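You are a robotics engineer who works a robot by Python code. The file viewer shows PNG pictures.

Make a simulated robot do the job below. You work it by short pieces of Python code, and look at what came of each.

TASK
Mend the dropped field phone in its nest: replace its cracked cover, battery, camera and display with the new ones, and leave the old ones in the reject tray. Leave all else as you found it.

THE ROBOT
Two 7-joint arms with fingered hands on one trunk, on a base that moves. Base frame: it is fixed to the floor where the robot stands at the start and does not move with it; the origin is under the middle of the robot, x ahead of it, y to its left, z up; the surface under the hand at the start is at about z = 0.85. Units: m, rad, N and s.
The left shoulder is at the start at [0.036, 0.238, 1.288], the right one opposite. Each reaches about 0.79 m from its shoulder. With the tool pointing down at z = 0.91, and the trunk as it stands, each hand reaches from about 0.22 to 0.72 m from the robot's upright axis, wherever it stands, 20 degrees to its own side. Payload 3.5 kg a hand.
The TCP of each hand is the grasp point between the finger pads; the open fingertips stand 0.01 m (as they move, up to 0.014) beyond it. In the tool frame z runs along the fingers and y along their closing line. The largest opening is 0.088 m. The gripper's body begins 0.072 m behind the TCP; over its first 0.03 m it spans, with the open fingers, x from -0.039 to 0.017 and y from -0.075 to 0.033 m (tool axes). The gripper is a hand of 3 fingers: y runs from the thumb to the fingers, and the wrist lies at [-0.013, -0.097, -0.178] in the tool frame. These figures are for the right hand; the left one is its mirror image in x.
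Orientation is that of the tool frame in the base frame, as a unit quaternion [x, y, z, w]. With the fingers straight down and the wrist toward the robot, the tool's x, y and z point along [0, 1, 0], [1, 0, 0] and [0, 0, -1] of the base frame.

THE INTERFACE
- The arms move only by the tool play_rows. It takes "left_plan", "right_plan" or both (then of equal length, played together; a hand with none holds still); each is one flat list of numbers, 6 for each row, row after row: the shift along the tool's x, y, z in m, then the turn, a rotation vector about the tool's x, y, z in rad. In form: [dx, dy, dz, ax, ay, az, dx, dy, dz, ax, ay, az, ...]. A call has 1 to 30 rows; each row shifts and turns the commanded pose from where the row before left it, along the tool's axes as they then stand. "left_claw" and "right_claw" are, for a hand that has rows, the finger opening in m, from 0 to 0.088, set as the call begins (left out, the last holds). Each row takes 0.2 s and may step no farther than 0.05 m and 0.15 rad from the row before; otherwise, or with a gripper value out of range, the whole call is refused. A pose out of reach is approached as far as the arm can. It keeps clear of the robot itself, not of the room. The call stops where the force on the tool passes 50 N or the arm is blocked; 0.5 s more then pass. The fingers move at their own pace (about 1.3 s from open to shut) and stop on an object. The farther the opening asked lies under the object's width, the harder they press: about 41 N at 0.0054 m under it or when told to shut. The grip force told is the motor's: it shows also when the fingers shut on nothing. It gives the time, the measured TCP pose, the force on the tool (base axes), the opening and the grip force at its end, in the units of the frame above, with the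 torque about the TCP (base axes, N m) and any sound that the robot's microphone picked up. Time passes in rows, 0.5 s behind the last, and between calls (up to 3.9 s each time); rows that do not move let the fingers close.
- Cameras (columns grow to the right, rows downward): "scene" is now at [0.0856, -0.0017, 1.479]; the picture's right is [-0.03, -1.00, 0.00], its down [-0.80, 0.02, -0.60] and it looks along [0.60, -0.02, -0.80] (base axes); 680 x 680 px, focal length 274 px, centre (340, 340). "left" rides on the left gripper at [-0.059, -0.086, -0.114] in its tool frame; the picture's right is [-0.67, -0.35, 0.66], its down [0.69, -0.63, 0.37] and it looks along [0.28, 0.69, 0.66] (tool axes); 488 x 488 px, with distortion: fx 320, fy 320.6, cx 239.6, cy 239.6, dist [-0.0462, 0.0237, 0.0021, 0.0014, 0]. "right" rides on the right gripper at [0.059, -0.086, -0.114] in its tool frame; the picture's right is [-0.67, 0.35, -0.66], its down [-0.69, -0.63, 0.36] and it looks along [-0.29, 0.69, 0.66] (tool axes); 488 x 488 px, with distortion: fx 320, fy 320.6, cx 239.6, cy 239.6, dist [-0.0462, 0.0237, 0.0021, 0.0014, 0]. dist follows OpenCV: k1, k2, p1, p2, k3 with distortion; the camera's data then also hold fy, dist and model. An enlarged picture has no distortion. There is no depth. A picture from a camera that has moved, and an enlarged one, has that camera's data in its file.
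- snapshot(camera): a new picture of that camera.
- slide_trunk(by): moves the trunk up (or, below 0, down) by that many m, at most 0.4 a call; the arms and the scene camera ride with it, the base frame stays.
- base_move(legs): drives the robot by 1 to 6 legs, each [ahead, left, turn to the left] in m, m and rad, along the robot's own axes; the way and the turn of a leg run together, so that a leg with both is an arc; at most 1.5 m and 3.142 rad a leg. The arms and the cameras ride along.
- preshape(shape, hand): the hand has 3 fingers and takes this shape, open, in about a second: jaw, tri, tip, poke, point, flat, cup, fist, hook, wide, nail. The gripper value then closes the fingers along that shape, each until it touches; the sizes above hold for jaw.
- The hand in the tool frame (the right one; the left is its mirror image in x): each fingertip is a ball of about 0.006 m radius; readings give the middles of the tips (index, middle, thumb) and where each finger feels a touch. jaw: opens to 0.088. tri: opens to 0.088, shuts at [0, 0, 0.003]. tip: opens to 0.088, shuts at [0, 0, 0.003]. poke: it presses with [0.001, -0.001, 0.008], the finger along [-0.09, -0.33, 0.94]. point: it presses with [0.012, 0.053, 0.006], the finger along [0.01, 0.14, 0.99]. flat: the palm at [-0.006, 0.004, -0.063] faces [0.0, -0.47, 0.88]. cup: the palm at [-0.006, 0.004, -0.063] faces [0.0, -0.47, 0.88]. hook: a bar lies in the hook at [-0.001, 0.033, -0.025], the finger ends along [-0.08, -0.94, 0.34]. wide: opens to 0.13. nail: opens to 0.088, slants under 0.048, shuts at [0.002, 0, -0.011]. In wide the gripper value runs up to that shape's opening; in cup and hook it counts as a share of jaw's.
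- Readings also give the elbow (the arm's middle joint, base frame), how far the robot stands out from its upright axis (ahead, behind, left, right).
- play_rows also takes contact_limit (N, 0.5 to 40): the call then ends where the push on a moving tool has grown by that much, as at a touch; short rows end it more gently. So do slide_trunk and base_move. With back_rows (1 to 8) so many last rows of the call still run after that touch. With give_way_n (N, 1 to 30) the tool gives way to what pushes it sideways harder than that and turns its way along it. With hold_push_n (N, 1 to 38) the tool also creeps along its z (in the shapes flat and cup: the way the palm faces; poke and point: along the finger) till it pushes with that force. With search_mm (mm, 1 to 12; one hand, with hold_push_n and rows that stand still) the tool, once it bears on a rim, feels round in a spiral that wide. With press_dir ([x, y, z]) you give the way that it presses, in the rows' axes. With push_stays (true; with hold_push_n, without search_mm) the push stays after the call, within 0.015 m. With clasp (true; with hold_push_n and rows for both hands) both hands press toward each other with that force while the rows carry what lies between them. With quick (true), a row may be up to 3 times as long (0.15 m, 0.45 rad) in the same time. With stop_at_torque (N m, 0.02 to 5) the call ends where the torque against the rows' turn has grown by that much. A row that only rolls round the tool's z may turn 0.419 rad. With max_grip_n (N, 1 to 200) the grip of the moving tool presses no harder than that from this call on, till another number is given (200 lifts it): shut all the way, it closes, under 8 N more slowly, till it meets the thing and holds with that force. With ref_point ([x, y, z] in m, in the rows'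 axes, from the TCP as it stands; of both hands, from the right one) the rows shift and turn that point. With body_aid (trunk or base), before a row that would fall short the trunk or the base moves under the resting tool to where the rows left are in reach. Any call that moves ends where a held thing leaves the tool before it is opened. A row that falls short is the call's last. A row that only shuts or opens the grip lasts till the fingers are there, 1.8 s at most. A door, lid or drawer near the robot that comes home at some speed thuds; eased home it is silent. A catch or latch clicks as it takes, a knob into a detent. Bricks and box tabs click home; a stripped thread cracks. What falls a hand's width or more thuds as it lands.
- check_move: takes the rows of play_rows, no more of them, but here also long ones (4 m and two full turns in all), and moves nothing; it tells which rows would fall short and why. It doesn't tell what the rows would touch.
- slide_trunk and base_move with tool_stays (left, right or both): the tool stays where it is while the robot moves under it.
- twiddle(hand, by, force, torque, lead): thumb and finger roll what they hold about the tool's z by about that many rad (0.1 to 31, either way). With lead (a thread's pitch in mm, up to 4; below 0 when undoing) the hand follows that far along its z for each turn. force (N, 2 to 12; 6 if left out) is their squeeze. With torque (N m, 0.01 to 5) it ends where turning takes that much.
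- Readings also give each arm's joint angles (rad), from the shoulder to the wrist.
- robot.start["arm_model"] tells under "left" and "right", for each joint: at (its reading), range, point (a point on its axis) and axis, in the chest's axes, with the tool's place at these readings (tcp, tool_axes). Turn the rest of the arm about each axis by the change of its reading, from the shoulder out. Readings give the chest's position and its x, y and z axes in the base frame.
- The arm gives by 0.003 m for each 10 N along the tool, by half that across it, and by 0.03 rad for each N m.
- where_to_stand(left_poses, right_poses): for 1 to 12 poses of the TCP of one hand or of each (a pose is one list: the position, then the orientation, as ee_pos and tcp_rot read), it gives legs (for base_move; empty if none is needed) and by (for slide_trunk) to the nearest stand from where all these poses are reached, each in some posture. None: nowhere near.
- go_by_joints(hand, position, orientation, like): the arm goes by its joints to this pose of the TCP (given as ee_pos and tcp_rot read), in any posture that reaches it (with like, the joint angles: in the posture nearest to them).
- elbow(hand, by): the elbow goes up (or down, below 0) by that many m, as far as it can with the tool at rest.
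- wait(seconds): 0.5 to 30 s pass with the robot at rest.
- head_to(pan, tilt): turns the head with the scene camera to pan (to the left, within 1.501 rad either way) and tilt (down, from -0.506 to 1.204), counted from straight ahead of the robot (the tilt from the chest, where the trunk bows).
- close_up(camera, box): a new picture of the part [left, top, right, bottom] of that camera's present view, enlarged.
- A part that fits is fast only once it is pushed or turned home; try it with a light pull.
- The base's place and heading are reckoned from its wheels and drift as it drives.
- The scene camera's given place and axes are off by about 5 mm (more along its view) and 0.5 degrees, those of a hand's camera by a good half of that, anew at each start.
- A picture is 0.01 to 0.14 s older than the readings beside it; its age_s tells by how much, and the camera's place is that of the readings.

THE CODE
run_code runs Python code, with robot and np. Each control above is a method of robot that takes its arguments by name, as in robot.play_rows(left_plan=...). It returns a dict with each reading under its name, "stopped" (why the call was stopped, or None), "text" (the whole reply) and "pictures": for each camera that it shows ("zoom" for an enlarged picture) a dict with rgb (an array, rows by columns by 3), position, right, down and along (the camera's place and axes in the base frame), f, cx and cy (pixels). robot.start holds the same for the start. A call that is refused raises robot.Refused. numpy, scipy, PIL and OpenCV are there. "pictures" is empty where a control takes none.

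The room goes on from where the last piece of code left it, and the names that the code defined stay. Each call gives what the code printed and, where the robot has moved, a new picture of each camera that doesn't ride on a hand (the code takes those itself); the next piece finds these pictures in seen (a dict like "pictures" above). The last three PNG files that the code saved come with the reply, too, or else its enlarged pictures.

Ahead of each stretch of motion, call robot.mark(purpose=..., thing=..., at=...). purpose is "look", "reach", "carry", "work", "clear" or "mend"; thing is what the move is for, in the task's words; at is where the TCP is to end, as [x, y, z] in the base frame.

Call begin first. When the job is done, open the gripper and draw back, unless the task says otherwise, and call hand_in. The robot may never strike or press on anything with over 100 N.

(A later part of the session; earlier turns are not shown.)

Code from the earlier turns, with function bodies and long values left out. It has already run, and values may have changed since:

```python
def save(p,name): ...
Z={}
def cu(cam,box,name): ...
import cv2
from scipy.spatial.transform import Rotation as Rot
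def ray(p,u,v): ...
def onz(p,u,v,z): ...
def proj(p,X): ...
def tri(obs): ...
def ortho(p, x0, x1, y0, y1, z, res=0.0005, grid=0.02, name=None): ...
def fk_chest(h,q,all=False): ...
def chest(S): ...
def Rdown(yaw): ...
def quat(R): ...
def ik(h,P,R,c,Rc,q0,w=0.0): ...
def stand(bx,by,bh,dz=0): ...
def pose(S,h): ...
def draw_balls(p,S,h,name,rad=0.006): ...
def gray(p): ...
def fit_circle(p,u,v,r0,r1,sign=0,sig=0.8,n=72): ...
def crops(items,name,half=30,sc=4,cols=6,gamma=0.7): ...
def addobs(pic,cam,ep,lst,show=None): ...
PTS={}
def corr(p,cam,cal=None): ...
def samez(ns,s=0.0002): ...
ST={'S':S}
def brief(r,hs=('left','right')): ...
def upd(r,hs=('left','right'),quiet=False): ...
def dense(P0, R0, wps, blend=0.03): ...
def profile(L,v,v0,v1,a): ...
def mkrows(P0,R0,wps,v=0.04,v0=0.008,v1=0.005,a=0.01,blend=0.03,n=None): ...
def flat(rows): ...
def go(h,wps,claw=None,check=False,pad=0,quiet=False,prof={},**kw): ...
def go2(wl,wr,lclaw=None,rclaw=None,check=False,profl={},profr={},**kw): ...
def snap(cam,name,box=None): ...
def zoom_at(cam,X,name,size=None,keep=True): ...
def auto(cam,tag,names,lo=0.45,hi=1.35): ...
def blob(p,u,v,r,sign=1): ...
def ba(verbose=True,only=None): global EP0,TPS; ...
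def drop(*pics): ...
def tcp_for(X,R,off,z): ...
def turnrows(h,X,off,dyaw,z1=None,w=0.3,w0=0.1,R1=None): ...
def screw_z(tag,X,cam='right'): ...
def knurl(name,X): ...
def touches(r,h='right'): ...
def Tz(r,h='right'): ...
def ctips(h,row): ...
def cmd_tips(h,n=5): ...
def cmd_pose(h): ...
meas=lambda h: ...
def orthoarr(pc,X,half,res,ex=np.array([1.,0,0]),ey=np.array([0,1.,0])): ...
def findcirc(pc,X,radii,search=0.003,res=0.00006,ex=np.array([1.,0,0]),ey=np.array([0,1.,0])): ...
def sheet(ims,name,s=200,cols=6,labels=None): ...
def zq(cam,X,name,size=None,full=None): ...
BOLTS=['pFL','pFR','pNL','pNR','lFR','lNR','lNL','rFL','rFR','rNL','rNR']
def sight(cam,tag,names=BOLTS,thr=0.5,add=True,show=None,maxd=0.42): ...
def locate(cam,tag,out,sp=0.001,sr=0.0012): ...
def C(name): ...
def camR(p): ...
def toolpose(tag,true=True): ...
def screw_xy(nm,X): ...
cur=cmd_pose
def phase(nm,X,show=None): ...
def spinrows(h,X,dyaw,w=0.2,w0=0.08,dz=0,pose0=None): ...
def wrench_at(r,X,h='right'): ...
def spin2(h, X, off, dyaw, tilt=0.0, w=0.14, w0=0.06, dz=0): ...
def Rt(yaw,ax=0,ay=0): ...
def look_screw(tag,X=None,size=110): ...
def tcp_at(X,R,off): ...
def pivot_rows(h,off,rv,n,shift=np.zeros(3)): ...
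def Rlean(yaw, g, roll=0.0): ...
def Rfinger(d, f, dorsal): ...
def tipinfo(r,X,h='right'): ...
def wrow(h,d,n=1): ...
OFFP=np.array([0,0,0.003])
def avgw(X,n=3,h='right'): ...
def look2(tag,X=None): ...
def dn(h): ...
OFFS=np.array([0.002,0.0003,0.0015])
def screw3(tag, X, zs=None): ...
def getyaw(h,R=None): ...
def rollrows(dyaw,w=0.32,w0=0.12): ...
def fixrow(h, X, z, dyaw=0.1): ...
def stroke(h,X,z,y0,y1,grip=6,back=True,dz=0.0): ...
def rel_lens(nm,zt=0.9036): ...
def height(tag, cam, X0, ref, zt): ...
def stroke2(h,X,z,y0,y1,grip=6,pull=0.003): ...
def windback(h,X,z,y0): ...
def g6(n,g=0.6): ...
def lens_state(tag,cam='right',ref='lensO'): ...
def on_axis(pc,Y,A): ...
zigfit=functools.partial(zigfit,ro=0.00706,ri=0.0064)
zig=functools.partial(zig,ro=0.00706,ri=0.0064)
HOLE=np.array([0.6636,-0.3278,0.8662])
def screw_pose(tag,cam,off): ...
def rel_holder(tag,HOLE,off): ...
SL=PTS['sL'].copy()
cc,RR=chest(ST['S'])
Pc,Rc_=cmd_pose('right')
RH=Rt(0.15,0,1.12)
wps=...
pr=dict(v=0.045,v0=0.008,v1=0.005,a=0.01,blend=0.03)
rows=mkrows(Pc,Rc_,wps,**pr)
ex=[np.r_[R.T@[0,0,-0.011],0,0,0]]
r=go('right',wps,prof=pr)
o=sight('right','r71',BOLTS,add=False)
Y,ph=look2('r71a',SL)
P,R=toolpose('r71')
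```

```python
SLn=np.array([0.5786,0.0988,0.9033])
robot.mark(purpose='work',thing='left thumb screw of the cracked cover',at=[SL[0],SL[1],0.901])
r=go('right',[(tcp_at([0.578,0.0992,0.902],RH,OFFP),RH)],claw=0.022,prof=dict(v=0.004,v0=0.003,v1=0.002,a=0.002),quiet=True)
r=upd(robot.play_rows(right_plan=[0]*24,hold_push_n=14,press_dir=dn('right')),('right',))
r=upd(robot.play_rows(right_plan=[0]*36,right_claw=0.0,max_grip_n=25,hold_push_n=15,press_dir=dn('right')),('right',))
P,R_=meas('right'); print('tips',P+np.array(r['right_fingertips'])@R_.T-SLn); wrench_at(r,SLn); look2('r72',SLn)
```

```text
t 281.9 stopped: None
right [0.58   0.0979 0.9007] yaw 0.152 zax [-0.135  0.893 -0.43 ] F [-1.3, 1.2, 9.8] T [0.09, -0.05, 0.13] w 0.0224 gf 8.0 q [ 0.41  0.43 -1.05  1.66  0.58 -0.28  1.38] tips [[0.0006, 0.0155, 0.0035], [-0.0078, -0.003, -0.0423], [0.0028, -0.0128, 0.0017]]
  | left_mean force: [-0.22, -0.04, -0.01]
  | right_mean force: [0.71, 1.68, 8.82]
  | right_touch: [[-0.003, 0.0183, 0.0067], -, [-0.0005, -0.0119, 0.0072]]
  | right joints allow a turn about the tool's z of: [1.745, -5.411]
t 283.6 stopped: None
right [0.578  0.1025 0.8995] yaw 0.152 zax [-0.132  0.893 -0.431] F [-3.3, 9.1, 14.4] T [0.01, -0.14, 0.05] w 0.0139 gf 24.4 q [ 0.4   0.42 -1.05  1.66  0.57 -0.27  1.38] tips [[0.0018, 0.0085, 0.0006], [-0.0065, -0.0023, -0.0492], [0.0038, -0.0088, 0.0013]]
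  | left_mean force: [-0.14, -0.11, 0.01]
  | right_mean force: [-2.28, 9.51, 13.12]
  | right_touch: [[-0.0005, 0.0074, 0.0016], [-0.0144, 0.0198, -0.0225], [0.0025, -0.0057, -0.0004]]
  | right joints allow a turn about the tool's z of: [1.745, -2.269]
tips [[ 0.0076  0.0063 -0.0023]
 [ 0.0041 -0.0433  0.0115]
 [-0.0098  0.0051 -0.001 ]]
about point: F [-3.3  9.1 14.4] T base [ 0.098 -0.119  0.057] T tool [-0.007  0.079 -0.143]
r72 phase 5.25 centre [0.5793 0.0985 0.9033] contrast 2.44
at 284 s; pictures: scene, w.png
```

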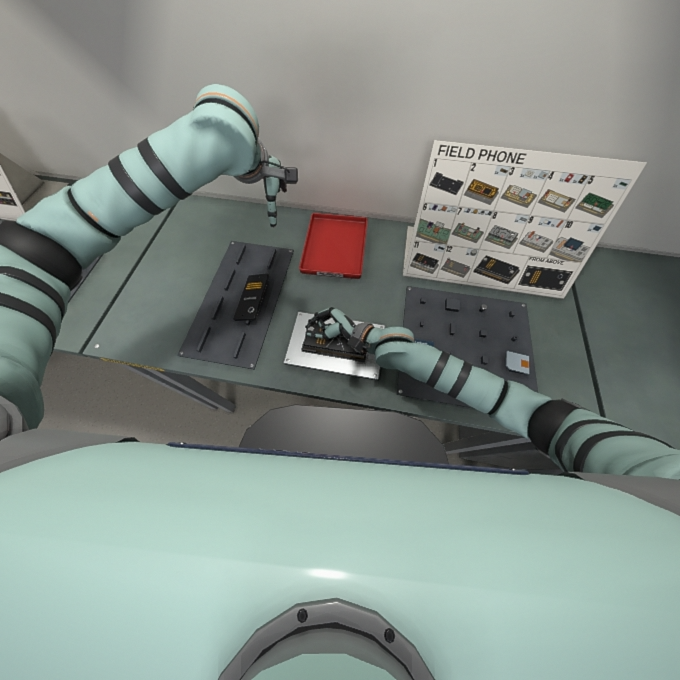

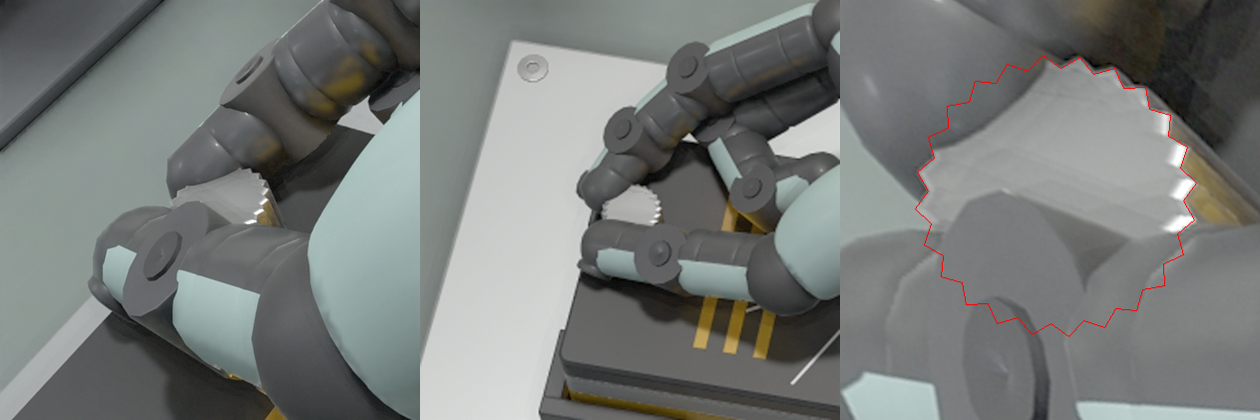

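```python
robot.mark(purpose='mend',thing='left thumb screw of the cracked cover',at=[SL[0],SL[1]-0.003,0.901])
r=go('right',[(tcp_at([0.5782,0.0972,0.904],RH,OFFP),RH)],claw=0.023,prof=dict(v=0.003,v0=0.002,v1=0.002,a=0.002),pad=1)
P,R_=meas('right'); print('tips',P+np.array(r['right_fingertips'])@R_.T-SLn)
r=upd(robot.play_rows(right_plan=[0]*30,hold_push_n=14,press_dir=dn('right')),('right',))
P,R_=meas('right'); print('tips',P+np.array(r['right_fingertips'])@R_.T-SLn); look2('r73',SLn)
```

```text
t 285.5 stopped: None
right [0.5792 0.0949 0.905 ] yaw 0.148 zax [-0.132  0.89  -0.436] F [0.4, -0.7, 0.7] T [0.0, 0.05, 0.04] w 0.0243 gf 0.1 q [ 0.39  0.44 -1.03  1.7   0.58 -0.32  1.4 ] tips [[0.0005, 0.0131, 0.0028], [-0.006, -0.003, -0.045], [0.0023, -0.0161, 0.0021]]
  | right joints allow a turn about the tool's z of: [1.745, -5.411]
tips [[ 0.0132  0.0007  0.0009]
 [ 0.004  -0.047   0.0159]
 [-0.0158 -0.0034  0.0028]]
t 287.0 stopped: None
right [0.5784 0.0942 0.9014] yaw 0.150 zax [-0.131  0.896 -0.424] F [0.8, -1.8, 17.0] T [0.15, -0.09, -0.03] w 0.0211 gf 0.1 q [ 0.4   0.44 -1.04  1.68  0.58 -0.28  1.38] tips [[0.0007, 0.0162, 0.0039], [-0.0073, -0.0034, -0.04], [0.0021, -0.0182, 0.0028]]
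  | left_mean force: [-0.01, -0.03, 0.1]
  | right_mean force: [0.09, -0.48, 10.11]
  | right_touch: [[-0.0024, 0.0165, 0.0098], -, [-0.0022, -0.0207, 0.0108]]
  | right joints allow a turn about the tool's z of: [1.745, -5.411]
tips [[ 0.0153  0.0016 -0.0027]
 [ 0.0022 -0.044   0.0084]
 [-0.0187 -0.0039 -0.0014]]
r73 phase 5.25 centre [0.5798 0.0999 0.9033] contrast 3.61
at 287 s; pictures: scene, w.png
```

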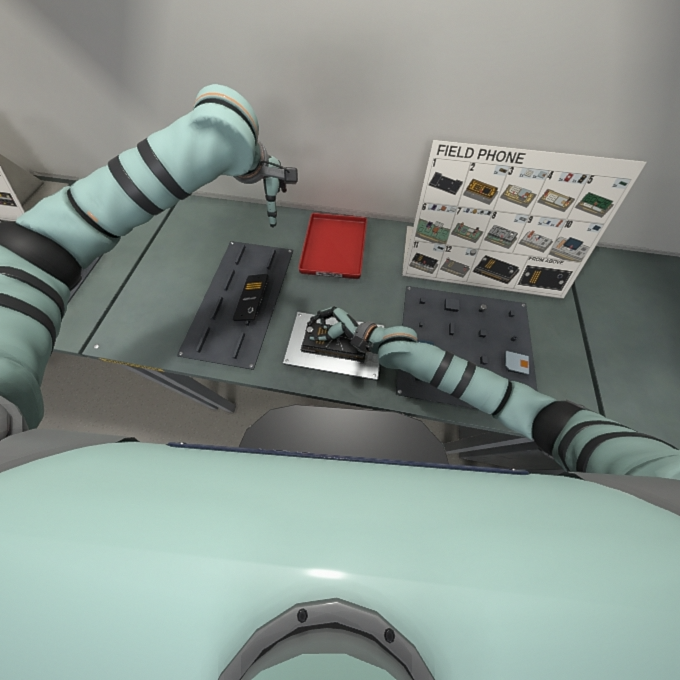

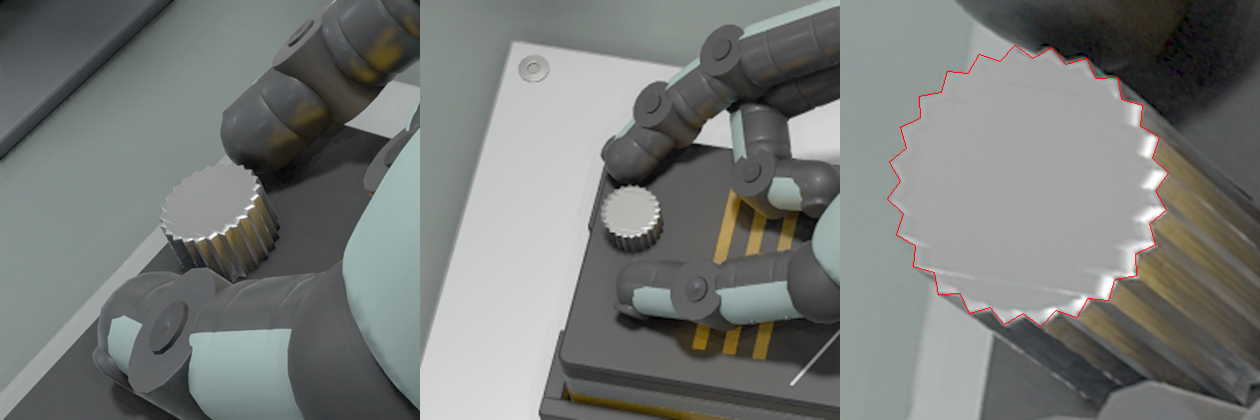

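```python
import inspect, datetime
robot.mark(purpose='work',thing='left thumb screw of the cover',at=[0.5784,0.0942,0.9014])
r=upd(robot.play_rows(right_plan=[0.]*36,right_claw=0.0,max_grip_n=25,hold_push_n=15,press_dir=dn('right')),('right',))
def tipsrel(h,X):
    P,R=meas(h); t=np.array(ST['S'][h+'_fingertips'],float); return ((P+t@R.T)-X)*1000
print(tipsrel('right',SLn).round(1)); print(r['right_touch'],r['right_gripper_force'])
look2('L1',SLn)
```

```text
t 288.7 stopped: None
right [0.5783 0.0931 0.9006] yaw 0.148 zax [-0.129  0.896 -0.424] F [2.3, -1.7, 14.1] T [0.15, -0.14, -0.04] w 0.0004 gf 24.8 q [ 0.4   0.44 -1.04  1.68  0.58 -0.28  1.38] tips [[0.0025, 0.0101, 0.0053], [-0.0063, -0.0025, -0.0445], [0.0022, -0.0086, 0.0029]]
  | left_mean force: [0.01, 0.04, -0.08]
  | right_mean force: [1.58, -2.05, 14.39]
  | right_touch: [[0.001, 0.0084, 0.0073], -, [0.0018, -0.0073, 0.0037]]
  | right joints allow a turn about the tool's z of: [1.745, -5.411]
[[  8.8   1.6  -2.6]
 [  3.4 -48.6  10.4]
 [ -9.3  -3.5  -2. ]]
[[0.001, 0.0084, 0.0073], None, [0.0018, -0.0073, 0.0037]] 24.8
L1 phase 5.25 centre [0.5785 0.0978 0.9033] contrast 2.90
at 289 s; pictures: scene, w.png
```

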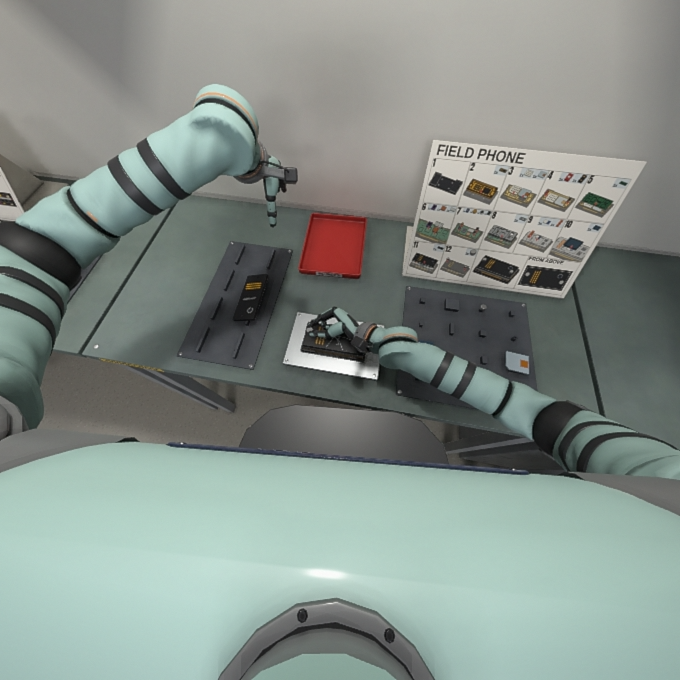

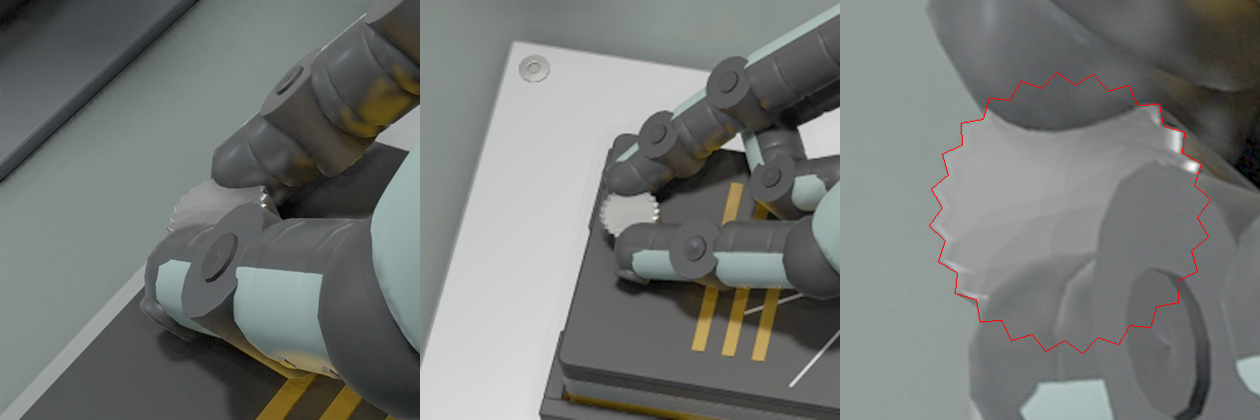

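```python
robot.mark(purpose='work',thing='left thumb screw of the cover',at=[0.5810,0.0950,0.9006])
rows=np.vstack([np.zeros((2,6)),spin2('right',None,OFFS,0.88,w=0.09)])
print(robot.check_move(right_plan=flat(rows))['text'])
r=upd(robot.play_rows(right_plan=flat(rows),max_grip_n=200,hold_push_n=15,press_dir=dn('right')),('right',))
print(tipsrel('right',SLn).round(1)); print(r['right_touch'],r['right_gripper_force'])
look2('L2',SLn)
```

```text
every row is in reach
right fingertips at the last pose, as now bent (base frame): [[0.58, 0.107, 0.895], [0.615, 0.07, 0.909], [0.572, 0.089, 0.896]]
t 291.8 stopped: None
right [0.5903 0.0909 0.899 ] yaw 1.024 zax [-0.77   0.469 -0.434] F [15.6, -10.3, 11.3] T [0.06, 0.05, -0.01] w 0.0012 gf 4.6 q [ 1.32  0.19 -2.19  0.89  0.22  1.16  1.71] tips [[0.0042, 0.0069, 0.0034], [-0.0075, -0.0034, -0.0432], [0.0031, 0.0008, -0.0008]]
  | right_touch: [-, -, [0.002, 0.001, 0.0055]]
  | right joints allow a turn about the tool's z of: [1.047, -0.349]
[[ 11.1   0.5  -2. ]
 [ 46.  -32.7   7.7]
 [ 11.6  -6.9  -1.2]]
[None, None, [0.002, 0.001, 0.0055]] 4.6
L2 phase 8.25 centre [0.5771 0.1001 0.9033] contrast 2.73
at 292 s; pictures: scene, w.png
```

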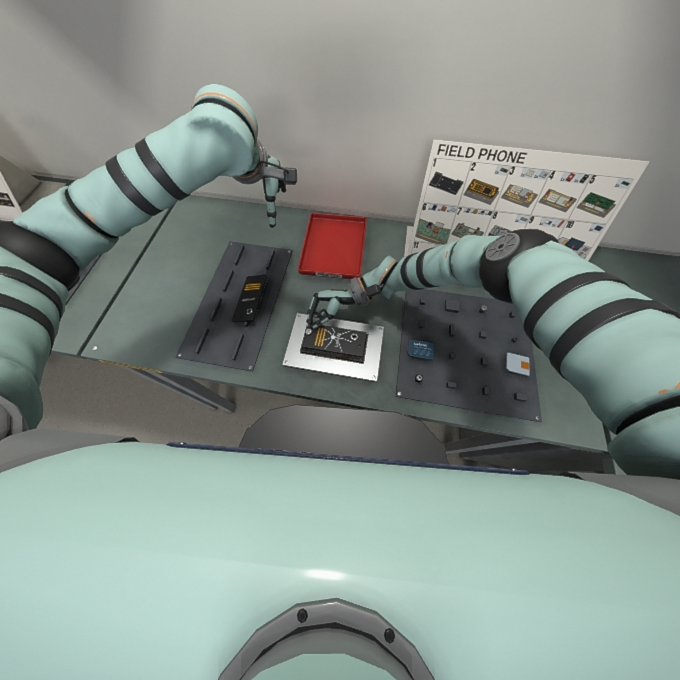

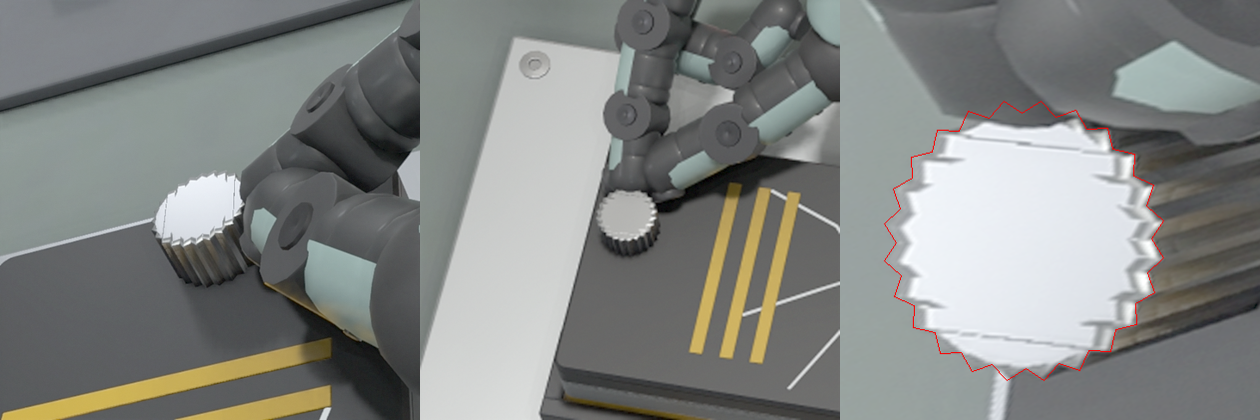

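```python
print(list(Z.keys())[-40:])
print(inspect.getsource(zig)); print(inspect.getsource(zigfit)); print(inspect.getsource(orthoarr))
print(cmd_pose('right'),meas('right'))
```

```text
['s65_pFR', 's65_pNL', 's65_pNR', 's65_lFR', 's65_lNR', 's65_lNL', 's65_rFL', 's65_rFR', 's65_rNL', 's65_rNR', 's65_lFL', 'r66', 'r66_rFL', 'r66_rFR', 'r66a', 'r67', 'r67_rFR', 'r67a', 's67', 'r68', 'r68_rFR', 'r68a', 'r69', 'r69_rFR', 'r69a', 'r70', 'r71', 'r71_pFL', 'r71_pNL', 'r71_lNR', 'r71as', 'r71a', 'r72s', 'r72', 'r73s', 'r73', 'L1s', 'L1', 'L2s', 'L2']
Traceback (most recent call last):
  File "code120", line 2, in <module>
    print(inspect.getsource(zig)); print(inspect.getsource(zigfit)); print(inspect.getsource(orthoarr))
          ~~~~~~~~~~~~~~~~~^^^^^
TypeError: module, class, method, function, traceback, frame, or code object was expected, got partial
at 292 s; pictures: none, as the robot has not moved
```

```python
print(zig.func if hasattr(zig,'func') else None, getattr(zig,'keywords',None))
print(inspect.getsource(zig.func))
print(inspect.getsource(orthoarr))
print(cmd_pose('right'),meas('right'))
ims=[]
for tag,X in [('r69a',SLn),('r71a',SLn),('r73',SLn),('L2',np.array([0.5771,0.1001,0.9033])),('r71as',SLn),('L2s',SLn)]:
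    pc=C(tag); xs=np.linspace(0.011,-0.011,330); XX,YY=np.meshgrid(xs,xs,indexing='ij')
    Pw=np.stack([X[0]+XX,X[1]+YY,np.full_like(XX,X[2])],-1).reshape(-1,3)
    uv=np.array([proj(pc,p) for p in Pw[::1]]) if False else None
    d=Pw-pc['position']; u=pc['f']*(d@pc['right'])/(d@pc['along'])+pc['cx']; v=pc['f']*(d@pc['down'])/(d@pc['along'])+pc['cy']
    im=cv2.remap(Z[tag]['rgb'],u.reshape(330,330).astype(np.float32)-0.5,v.reshape(330,330).astype(np.float32)-0.5,cv2.INTER_CUBIC)
    ims.append(im)
sheet(ims,'w.png',s=330)
```

```text
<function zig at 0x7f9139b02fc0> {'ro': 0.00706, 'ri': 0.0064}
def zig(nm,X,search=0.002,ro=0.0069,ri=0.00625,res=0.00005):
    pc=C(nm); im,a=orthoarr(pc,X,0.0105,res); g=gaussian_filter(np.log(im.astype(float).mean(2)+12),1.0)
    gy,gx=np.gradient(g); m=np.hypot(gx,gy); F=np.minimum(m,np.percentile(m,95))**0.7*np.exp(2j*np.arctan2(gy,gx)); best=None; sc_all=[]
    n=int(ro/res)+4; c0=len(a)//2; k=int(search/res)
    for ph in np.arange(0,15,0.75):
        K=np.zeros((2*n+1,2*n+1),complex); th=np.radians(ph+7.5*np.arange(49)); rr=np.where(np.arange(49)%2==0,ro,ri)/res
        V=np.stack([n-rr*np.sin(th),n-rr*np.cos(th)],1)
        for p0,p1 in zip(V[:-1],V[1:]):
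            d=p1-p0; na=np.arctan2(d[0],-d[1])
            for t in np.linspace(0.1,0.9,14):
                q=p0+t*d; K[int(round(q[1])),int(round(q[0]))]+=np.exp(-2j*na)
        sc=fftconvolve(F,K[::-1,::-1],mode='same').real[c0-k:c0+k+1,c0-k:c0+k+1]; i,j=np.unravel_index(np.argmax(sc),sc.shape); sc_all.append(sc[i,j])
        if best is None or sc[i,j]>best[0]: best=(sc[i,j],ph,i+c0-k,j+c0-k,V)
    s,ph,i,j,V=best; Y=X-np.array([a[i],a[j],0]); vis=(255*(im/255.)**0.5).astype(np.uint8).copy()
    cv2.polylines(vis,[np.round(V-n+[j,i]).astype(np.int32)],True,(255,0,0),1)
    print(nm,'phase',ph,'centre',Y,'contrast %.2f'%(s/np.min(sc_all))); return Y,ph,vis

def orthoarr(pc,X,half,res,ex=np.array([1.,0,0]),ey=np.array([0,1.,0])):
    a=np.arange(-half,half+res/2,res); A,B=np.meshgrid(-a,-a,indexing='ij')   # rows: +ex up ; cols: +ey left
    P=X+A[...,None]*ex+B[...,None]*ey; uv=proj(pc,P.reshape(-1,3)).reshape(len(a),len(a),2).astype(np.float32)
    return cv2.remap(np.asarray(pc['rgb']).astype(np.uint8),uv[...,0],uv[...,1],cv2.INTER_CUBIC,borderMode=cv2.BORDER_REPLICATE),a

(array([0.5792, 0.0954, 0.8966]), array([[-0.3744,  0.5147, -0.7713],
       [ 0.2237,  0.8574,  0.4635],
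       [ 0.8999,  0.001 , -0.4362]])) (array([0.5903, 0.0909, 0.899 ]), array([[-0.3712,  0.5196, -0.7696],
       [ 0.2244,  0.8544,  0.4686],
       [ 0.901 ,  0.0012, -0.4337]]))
at 292 s; pictures: scene, w.png
```

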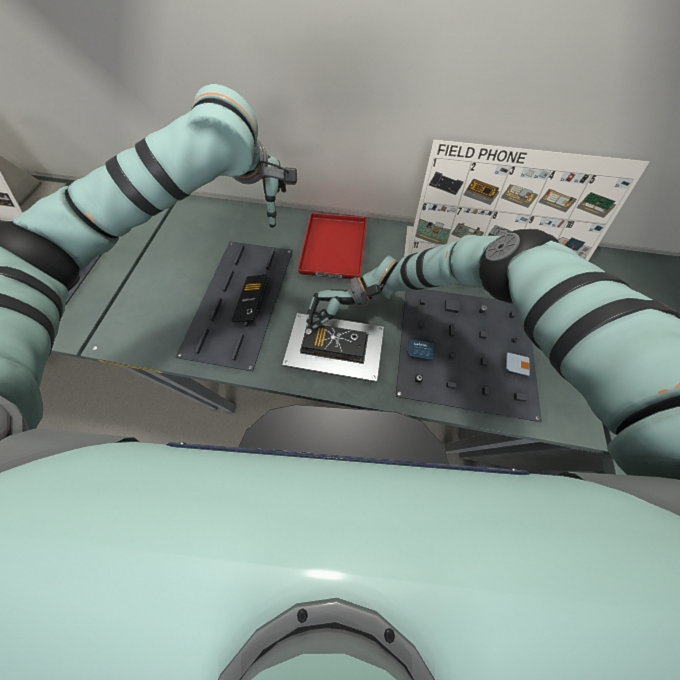

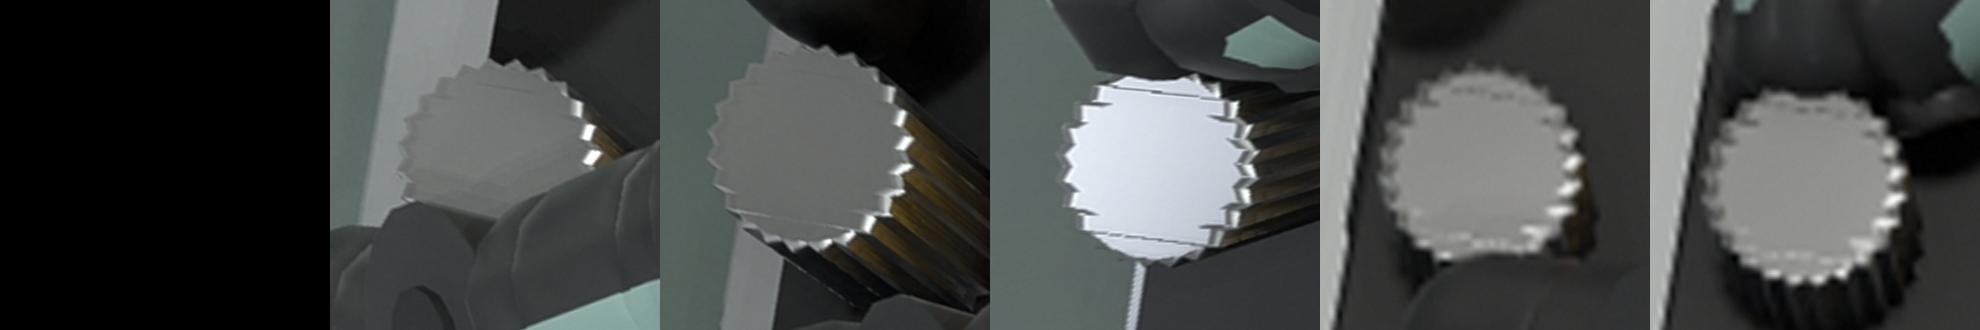

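```python
cc,RR=chest(ST['S'])
A=np.array([SLn[0],SLn[1],0.9015])
def trace(h,q,yaws,g,A=A):
    out=[]
    for y in yaws:
        R=Rt(y,0,g); P=A-R@OFFS; q2,ep,er,mg=ik(h,P,R,cc,RR,q); el=cc+RR@fk_chest(h,q2,True)[2][3]
        print('%.2f'%y,q2.round(2),'dq %.2f'%np.abs(q2-q).max(),'err %.4f %.3f'%(ep,er),el.round(2)); q=q2
    return q
q0=np.array([0.396,0.442,-1.045,1.677,0.581,-0.278,1.377]); q1=np.array(ST['S']['right_joint angles'])
trace('right',q0,np.arange(0.15,-0.5,-0.1),1.12); print()
trace('right',q0,np.arange(0.15,1.06,0.1),1.12); print()
trace('right',q1,np.arange(1.05,-0.5,-0.1),1.12);
```

```text
0.15 [ 0.39  0.43 -1.04  1.68  0.58 -0.31  1.38] dq 0.03 err 0.0000 0.000 [ 0.35 -0.32  1.02]
0.05 [ 0.25  0.34 -0.93  1.71  0.46 -0.4   1.41] dq 0.14 err 0.0000 0.000 [ 0.31 -0.3   1.  ]
-0.05 [ 0.13  0.25 -0.84  1.74  0.34 -0.46  1.42] dq 0.12 err 0.0000 0.000 [ 0.27 -0.27  0.98]
-0.15 [ 0.02  0.15 -0.77  1.75  0.21 -0.49  1.42] dq 0.13 err 0.0000 0.000 [ 0.24 -0.24  0.98]
-0.25 [-0.09  0.04 -0.72  1.76  0.08 -0.49  1.41] dq 0.13 err 0.0000 0.000 [ 0.21 -0.21  0.98]
-0.35 [-0.2  -0.07 -0.67  1.76 -0.06 -0.47  1.4 ] dq 0.14 err 0.0000 0.000 [ 0.18 -0.17  0.98]
-0.45 [-0.31 -0.19 -0.63  1.74 -0.22 -0.42  1.38] dq 0.15 err 0.0000 0.000 [ 0.16 -0.14  0.99]

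0.15 [ 0.39  0.43 -1.04  1.68  0.58 -0.31  1.38] dq 0.03 err 0.0000 0.000 [ 0.35 -0.32  1.02]
0.25 [ 0.56  0.5  -1.2   1.63  0.67 -0.18  1.38] dq 0.17 err 0.0000 0.000 [ 0.39 -0.33  1.05]
0.35 [ 0.75  0.54 -1.4   1.58  0.71 -0.01  1.42] dq 0.20 err 0.0000 0.000 [ 0.44 -0.33  1.08]
0.45 [ 0.93  0.53 -1.6   1.51  0.68  0.17  1.49] dq 0.20 err 0.0000 0.000 [ 0.47 -0.32  1.12]
0.55 [ 1.07  0.5  -1.76  1.43  0.61  0.34  1.57] dq 0.17 err 0.0000 0.000 [ 0.5  -0.3   1.14]
0.65 [ 1.17  0.45 -1.88  1.34  0.52  0.5   1.64] dq 0.16 err 0.0000 0.000 [ 0.51 -0.28  1.16]
0.75 [ 1.23  0.39 -1.97  1.25  0.43  0.66  1.7 ] dq 0.16 err 0.0000 0.000 [ 0.52 -0.26  1.17]
0.85 [ 1.27  0.32 -2.04  1.14  0.34  0.82  1.73] dq 0.16 err 0.0000 0.000 [ 0.53 -0.24  1.18]
0.95 [ 1.3   0.25 -2.1   1.02  0.24  0.98  1.75] dq 0.16 err 0.0000 0.000 [ 0.53 -0.22  1.18]
1.05 [ 1.3   0.18 -2.15  0.87  0.15  1.15  1.75] dq 0.17 err 0.0000 0.000 [ 0.53 -0.2   1.17]

1.05 [ 1.32  0.16 -2.2   0.87  0.21  1.17  1.72] dq 0.03 err 0.0000 0.000 [ 0.53 -0.19  1.18]
0.95 [ 1.32  0.24 -2.15  1.01  0.31  1.    1.71] dq 0.17 err 0.0000 0.000 [ 0.53 -0.21  1.18]
0.85 [ 1.3   0.31 -2.1   1.14  0.41  0.84  1.68] dq 0.16 err 0.0000 0.000 [ 0.53 -0.24  1.18]
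0.75 [ 1.26  0.37 -2.02  1.25  0.51  0.68  1.64] dq 0.15 err 0.0000 0.000 [ 0.52 -0.26  1.18]
0.65 [ 1.19  0.44 -1.93  1.34  0.6   0.53  1.58] dq 0.16 err 0.0000 0.000 [ 0.52 -0.28  1.17]
0.55 [ 1.09  0.49 -1.79  1.43  0.68  0.36  1.52] dq 0.17 err 0.0000 0.000 [ 0.5  -0.3   1.15]
0.45 [ 0.94  0.53 -1.61  1.51  0.72  0.18  1.45] dq 0.18 err 0.0000 0.000 [ 0.47 -0.32  1.12]
0.35 [ 0.75  0.54 -1.4   1.58  0.69 -0.01  1.43] dq 0.21 err 0.0000 0.000 [ 0.44 -0.33  1.08]
0.25 [ 0.57  0.5  -1.22  1.63  0.61 -0.17  1.44] dq 0.19 err 0.0000 0.000 [ 0.39 -0.33  1.05]
0.15 [ 0.41  0.44 -1.07  1.68  0.51 -0.29  1.47] dq 0.16 err 0.0000 0.000 [ 0.35 -0.32  1.02]
0.05 [ 0.28  0.36 -0.95  1.71  0.4  -0.39  1.49] dq 0.14 err 0.0000 0.000 [ 0.32 -0.3   1.  ]
-0.05 [ 0.15  0.27 -0.86  1.74  0.29 -0.45  1.5 ] dq 0.12 err 0.0000 0.000 [ 0.28 -0.28  0.99]
-0.15 [ 0.04  0.17 -0.79  1.76  0.16 -0.49  1.5 ] dq 0.12 err 0.0000 0.000 [ 0.25 -0.25  0.98]
-0.25 [-0.07  0.07 -0.74  1.76  0.03 -0.49  1.5 ] dq 0.13 err 0.0000 0.000 [ 0.22 -0.22  0.98]
-0.35 [-0.18 -0.04 -0.69  1.76 -0.11 -0.48  1.49] dq 0.14 err 0.0000 0.000 [ 0.19 -0.18  0.98]
-0.45 [-0.28 -0.17 -0.65  1.74 -0.27 -0.43  1.48] dq 0.16 err 0.0000 0.000 [ 0.16 -0.14  0.99]
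at 292 s; pictures: none, as the robot has not moved
```

```python
print(cur is cmd_pose)
A0=np.array([SLn[0],SLn[1]+0.0003,0.9045])
wps=[]
Pm,Rm=meas('right')
wps.append((Pm+[0.001,-0.0005,0.003],Rt(1.0,0,1.12)))
for y,b in [(0.7,0.005),(0.4,0.001),(0.15,0),(-0.1,0)]:
    R=Rt(y,0,1.12); d=R[:,2].copy(); d[2]=0; d/=np.linalg.norm(d); wps.append((A0-b*d-R@OFFS+[0,0,0.0015 if y>0 else 0],R))
print(wps[-1][0])
robot.mark(purpose='mend',thing='left thumb screw of the cover',at=[float(x) for x in wps[-1][0]])
P0,R0=cmd_pose('right')
first=np.r_[R0.T@(wps[0][0]-P0),Rot.from_matrix(R0.T@wps[0][1]).as_rotvec()]
rows=np.vstack([first,mkrows(*wps[0],wps[1:],v=0.03,blend=0.003),np.zeros((1,6))])
print(len(rows),robot.check_move(right_plan=flat(rows))['text'])
r=upd(robot.play_rows(right_plan=flat(rows),right_claw=0.022),('right',))
print(tipsrel('right',SLn).round(1))
look2('L3',SLn)
```

```text
True
[0.5781 0.0969 0.9034]
17 every row is in reach
right fingertips at the last pose, as now bent (base frame): [[0.586, 0.101, 0.903], [0.571, 0.055, 0.916], [0.579, 0.096, 0.905]]
t 295.4 stopped: None
right [0.5782 0.0971 0.9039] yaw -0.097 zax [ 0.086  0.895 -0.437] F [-0.5, -0.5, 1.2] T [0.03, 0.01, 0.05] w 0.0237 gf 0.0 q [ 0.09  0.22 -0.81  1.76  0.27 -0.49  1.46] tips [[0.0008, 0.0162, 0.0028], [-0.0069, -0.0032, -0.0404], [0.0011, -0.0181, 0.0036]]
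  | right_touch: [-, -, [-0.0045, -0.0198, 0.0099]]
  | right joints allow a turn about the tool's z of: [0.698, -5.061]
[[ 16.   -0.4   0.1]
 [ -7.4 -40.6  12.1]
 [-18.1   3.8   0.1]]
L3 phase 8.25 centre [0.5775 0.0996 0.9033] contrast 4.21
at 295 s; pictures: scene, w.png
```

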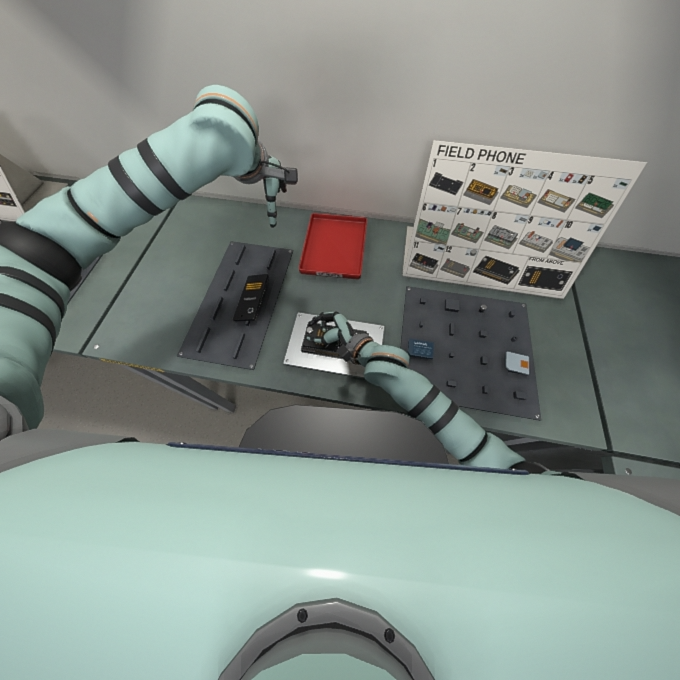

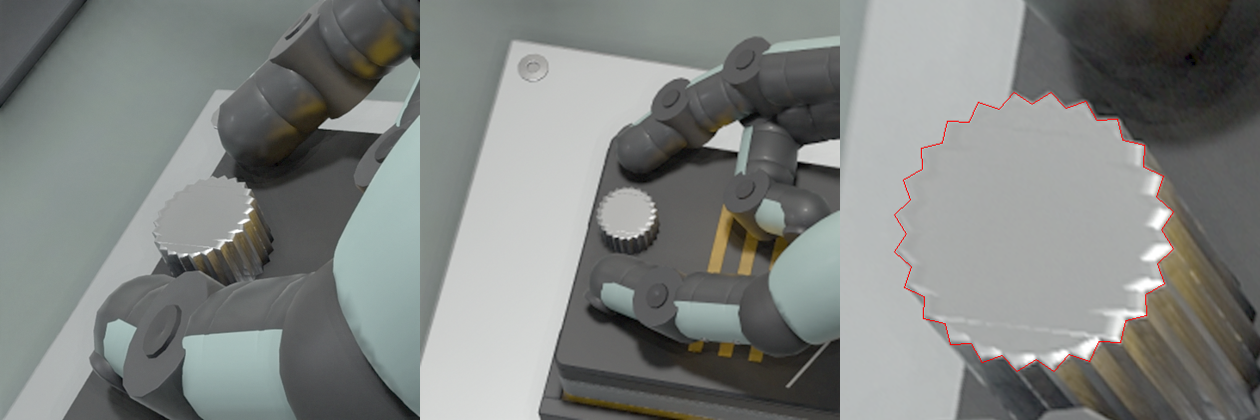

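```python
SLm=np.array([0.5777,0.0994,0.9033])
robot.mark(purpose='work',thing='left thumb screw of the cover',at=[0.5782,0.0965,0.9005])
r=upd(robot.play_rows(right_plan=wrow('right',[0,-0.0004,-0.003],2)+[0.]*24,hold_push_n=17,press_dir=dn('right')),('right',))
print(tipsrel('right',SLm).round(1))
r=upd(robot.play_rows(right_plan=[0.]*36,right_claw=0.0,max_grip_n=200,hold_push_n=17,press_dir=dn('right')),('right',))
print(tipsrel('right',SLm).round(1)); print(r['right_touch'],r['right_gripper_force'])
look2('L4',SLm)
```

```text
t 297.1 stopped: None
right [0.5783 0.0954 0.9004] yaw -0.097 zax [ 0.09   0.9   -0.427] F [0.9, -1.6, 16.7] T [0.09, -0.1, 0.04] w 0.0196 gf 8.2 q [ 0.09  0.22 -0.82  1.74  0.26 -0.45  1.45] tips [[0.0012, 0.0091, 0.0005], [-0.0077, -0.0031, -0.0434], [0.0026, -0.0108, 0.0011]]
  | left_mean force: [0.06, -0.15, 0.04]
  | right_mean force: [0.65, -1.54, 17.0]
  | right_touch: [[-0.0009, 0.0083, 0.0046], -, [0.001, -0.0094, 0.0042]]
  | right joints allow a turn about the tool's z of: [0.698, -5.061]
[[  9.7  -3.9  -2. ]
 [ -6.7 -46.    8.7]
 [-10.   -0.9  -1.1]]
t 298.7 stopped: None
right [0.5781 0.0939 0.9004] yaw -0.098 zax [ 0.091  0.901 -0.425] F [-1.0, -0.5, 16.8] T [0.14, -0.2, 0.04] w 0.0139 gf 40.8 q [ 0.09  0.22 -0.82  1.74  0.26 -0.44  1.45] tips [[0.0021, 0.0091, 0.0008], [-0.0076, -0.002, -0.0479], [0.0028, -0.0107, 0.0009]]
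  | left_mean force: [-0.05, 0.12, -0.07]
  | right_mean force: [-1.82, -0.82, 16.17]
  | right_touch: [[0.001, 0.0077, 0.0043], [-0.0106, 0.0218, -0.0246], [0.0026, -0.0068, 0.0024]]
  | right joints allow a turn about the tool's z of: [0.698, -5.061]
[[  9.6  -4.8  -1.3]
 [ -6.2 -51.7  10.6]
 [-10.1  -2.5  -0.8]]
[[0.001, 0.0077, 0.0043], [-0.0106, 0.0218, -0.0246], [0.0026, -0.0068, 0.0024]] 40.8
L4 phase 8.25 centre [0.5785 0.0985 0.9033] contrast 3.17
at 299 s; pictures: scene, w.png
```

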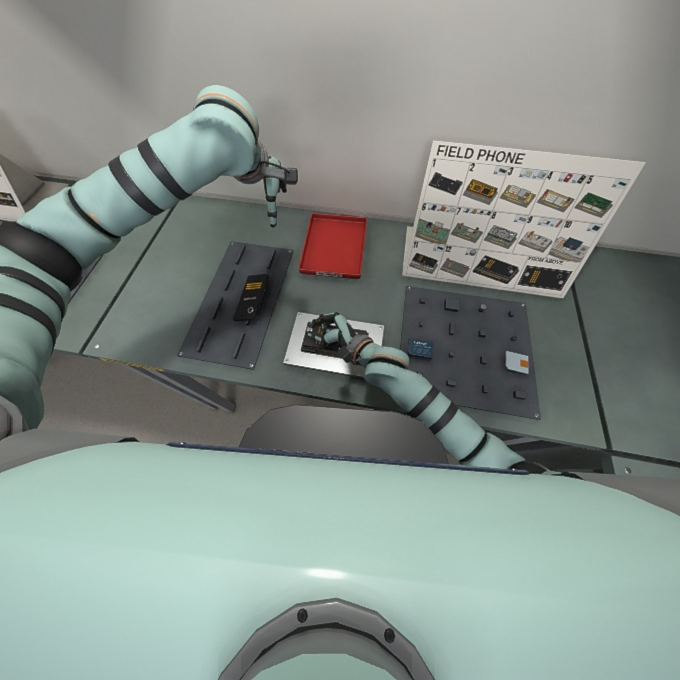

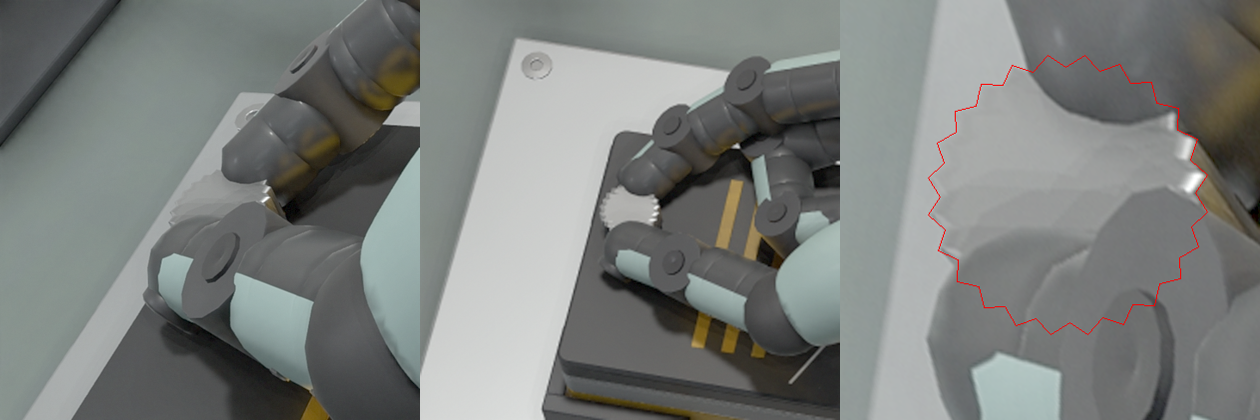

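```python
print(cmd_pose('right')[0])
SLm=np.array([0.5783,0.0987,0.9033])
r=upd(robot.play_rows(right_plan=[0.]*6+wrow('right',[0.0006,0.0038,0],2)+[0.]*12,max_grip_n=8,hold_push_n=17,press_dir=dn('right')),('right',))
print(tipsrel('right',SLm).round(1))
r=upd(robot.play_rows(right_plan=[0.]*18,max_grip_n=200,hold_push_n=17,press_dir=dn('right')),('right',))
print(tipsrel('right',SLm).round(1)); print(r['right_touch'],r['right_gripper_force'],cmd_pose('right')[0])
look2('L5',SLm)
```

```text
[0.5782 0.0962 0.8927]
t 300.2 stopped: None
right [0.578  0.095  0.9001] yaw -0.097 zax [ 0.088  0.9   -0.427] F [-1.6, -8.4, 17.0] T [0.11, 0.0, 0.06] w 0.0172 gf 8.5 q [ 0.09  0.22 -0.82  1.74  0.26 -0.45  1.45] tips [[0.0013, 0.009, 0.0021], [-0.007, -0.002, -0.0493], [0.0026, -0.0127, 0.0014]]
  | left_mean force: [-0.08, -0.02, 0.05]
  | right_mean force: [-1.12, -7.79, 17.95]
  | right_touch: [[-0.0003, 0.0083, 0.0049], -, [-0.0001, -0.0105, 0.0045]]
  | right joints allow a turn about the tool's z of: [0.698, -5.061]
[[  8.9  -2.1  -2.9]
 [ -6.9 -50.9  11.5]
 [-12.7  -0.1  -1.5]]
t 301.0 stopped: None
right [0.5775 0.0954 0.9002] yaw -0.096 zax [ 0.089  0.899 -0.429] F [-4.2, -7.8, 15.1] T [0.1, -0.15, 0.01] w 0.013 gf 40.8 q [ 0.09  0.22 -0.82  1.74  0.26 -0.45  1.45] tips [[0.0026, 0.0084, 0.0008], [-0.007, -0.002, -0.0493], [0.0032, -0.0095, 0.0008]]
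  | left_mean force: [-0.26, -0.17, 0.36]
  | right_mean force: [-2.13, -7.29, 17.21]
  | right_touch: [[0.0009, 0.0064, 0.0033], -, [0.0038, -0.0073, 0.0026]]
  | right joints allow a turn about the tool's z of: [0.698, -5.061]
[[  7.7  -2.3  -1.1]
 [ -7.4 -50.4  11.7]
 [-10.1  -0.3  -0.6]]
[[0.0009, 0.0064, 0.0033], None, [0.0038, -0.0073, 0.0026]] 40.8 [0.579 0.1   0.894]
L5 phase 8.25 centre [0.5793 0.0994 0.9033] contrast 3.28
at 301 s; pictures: scene, w.png
```

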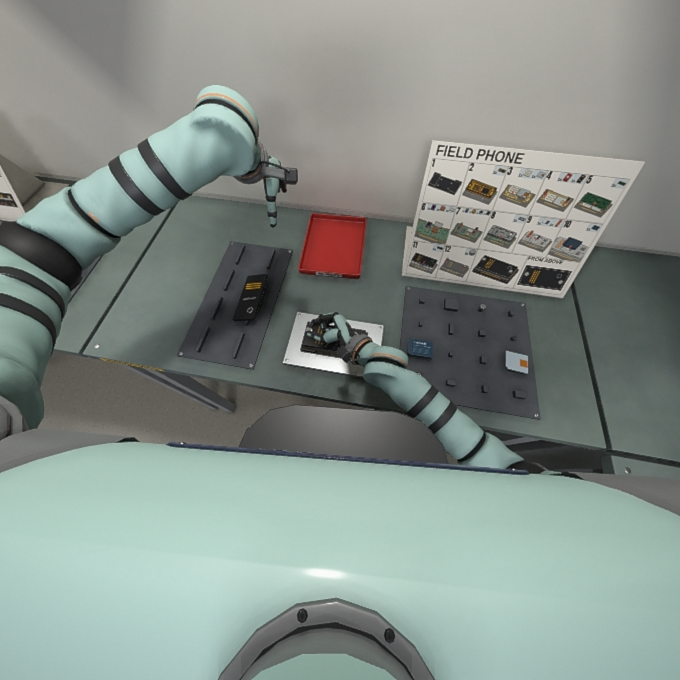

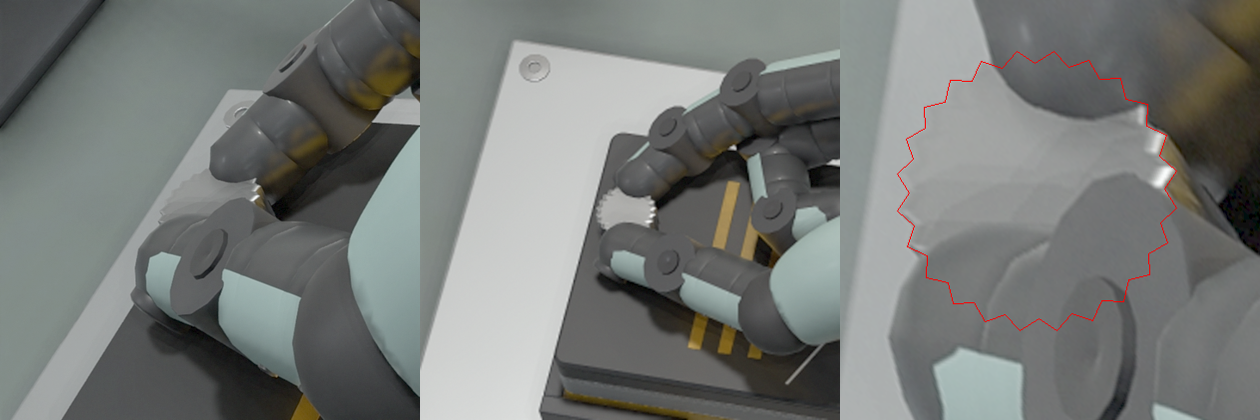

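```python
def spinX(h,X,dyaw,w=0.05,w0=0.04,shift=np.zeros(3)):
    P0,R0=cmd_pose(h); ts=profile(abs(dyaw),w,w0,w0,0.1)/abs(dyaw); rows=[];P,R=P0,R0; X=np.array(X,float)
    for t in ts:
        Q=Rot.from_euler('z',dyaw*t).as_matrix(); R2=Q@R0; P2=X+Q@(P0-X+np.array(shift)*min(1,2*t))
        rows.append(np.r_[R.T@(P2-P),Rot.from_matrix(R.T@R2).as_rotvec()]); P,R=P2,R2
    return np.array(rows)
def topview(tags,Xs,s=400):
    ims=[orthoarr(C(t),np.array(X),0.011,0.022/s)[0] for t,X in zip(tags,Xs)]; sheet([(255*(i/255.)**0.7).astype(np.uint8) for i in ims],'w2.png',s=s)
SLm=np.array([0.5785,0.0994,0.9033])
rows=np.vstack([spinX('right',SLm,0.32,w=0.05),np.zeros((2,6))])
r=upd(robot.play_rows(right_plan=flat(rows),hold_push_n=19,press_dir=dn('right')),('right',))
print(tipsrel('right',SLm).round(1)); print(r['right_touch'],r['right_gripper_force'],cmd_pose('right')[0]); print(wrench_at(r,SLm,'right'))
Y,ph=look2('L6',SLm)
```

```text
t 303.2 stopped: None
right [0.5801 0.0954 0.9003] yaw 0.218 zax [-0.193  0.885 -0.424] F [1.1, -7.9, 18.4] T [0.11, -0.16, -0.03] w 0.013 gf 40.5 q [ 0.53  0.48 -1.17  1.62  0.62 -0.18  1.41] tips [[0.0025, 0.0073, -0.0003], [-0.007, -0.002, -0.0493], [0.0046, -0.0096, 0.001]]
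  | left_mean force: [-0.1, 0.12, 0.15]
  | right_mean force: [0.33, -8.34, 17.36]
  | right_touch: [[0.0012, 0.0068, 0.0034], -, [0.0039, -0.0082, 0.0025]]
  | right joints allow a turn about the tool's z of: [1.745, -1.745]
[[  8.5  -1.7  -0.6]
 [  9.9 -50.9  11.5]
 [ -8.4  -3.3   0.7]]
[[0.0012, 0.0068, 0.0034], None, [0.0039, -0.0082, 0.0025]] 40.5 [0.579  0.0999 0.892 ]
about point: F [ 1.1 -7.9 18.4] T base [ 0.013 -0.193 -0.038] T tool [-0.115 -0.029 -0.157]
[ 0.0127 -0.1927 -0.0382]
L6 phase 9.0 centre [0.5778 0.1002 0.9033] contrast 2.33
at 303 s; pictures: scene, w.png
```

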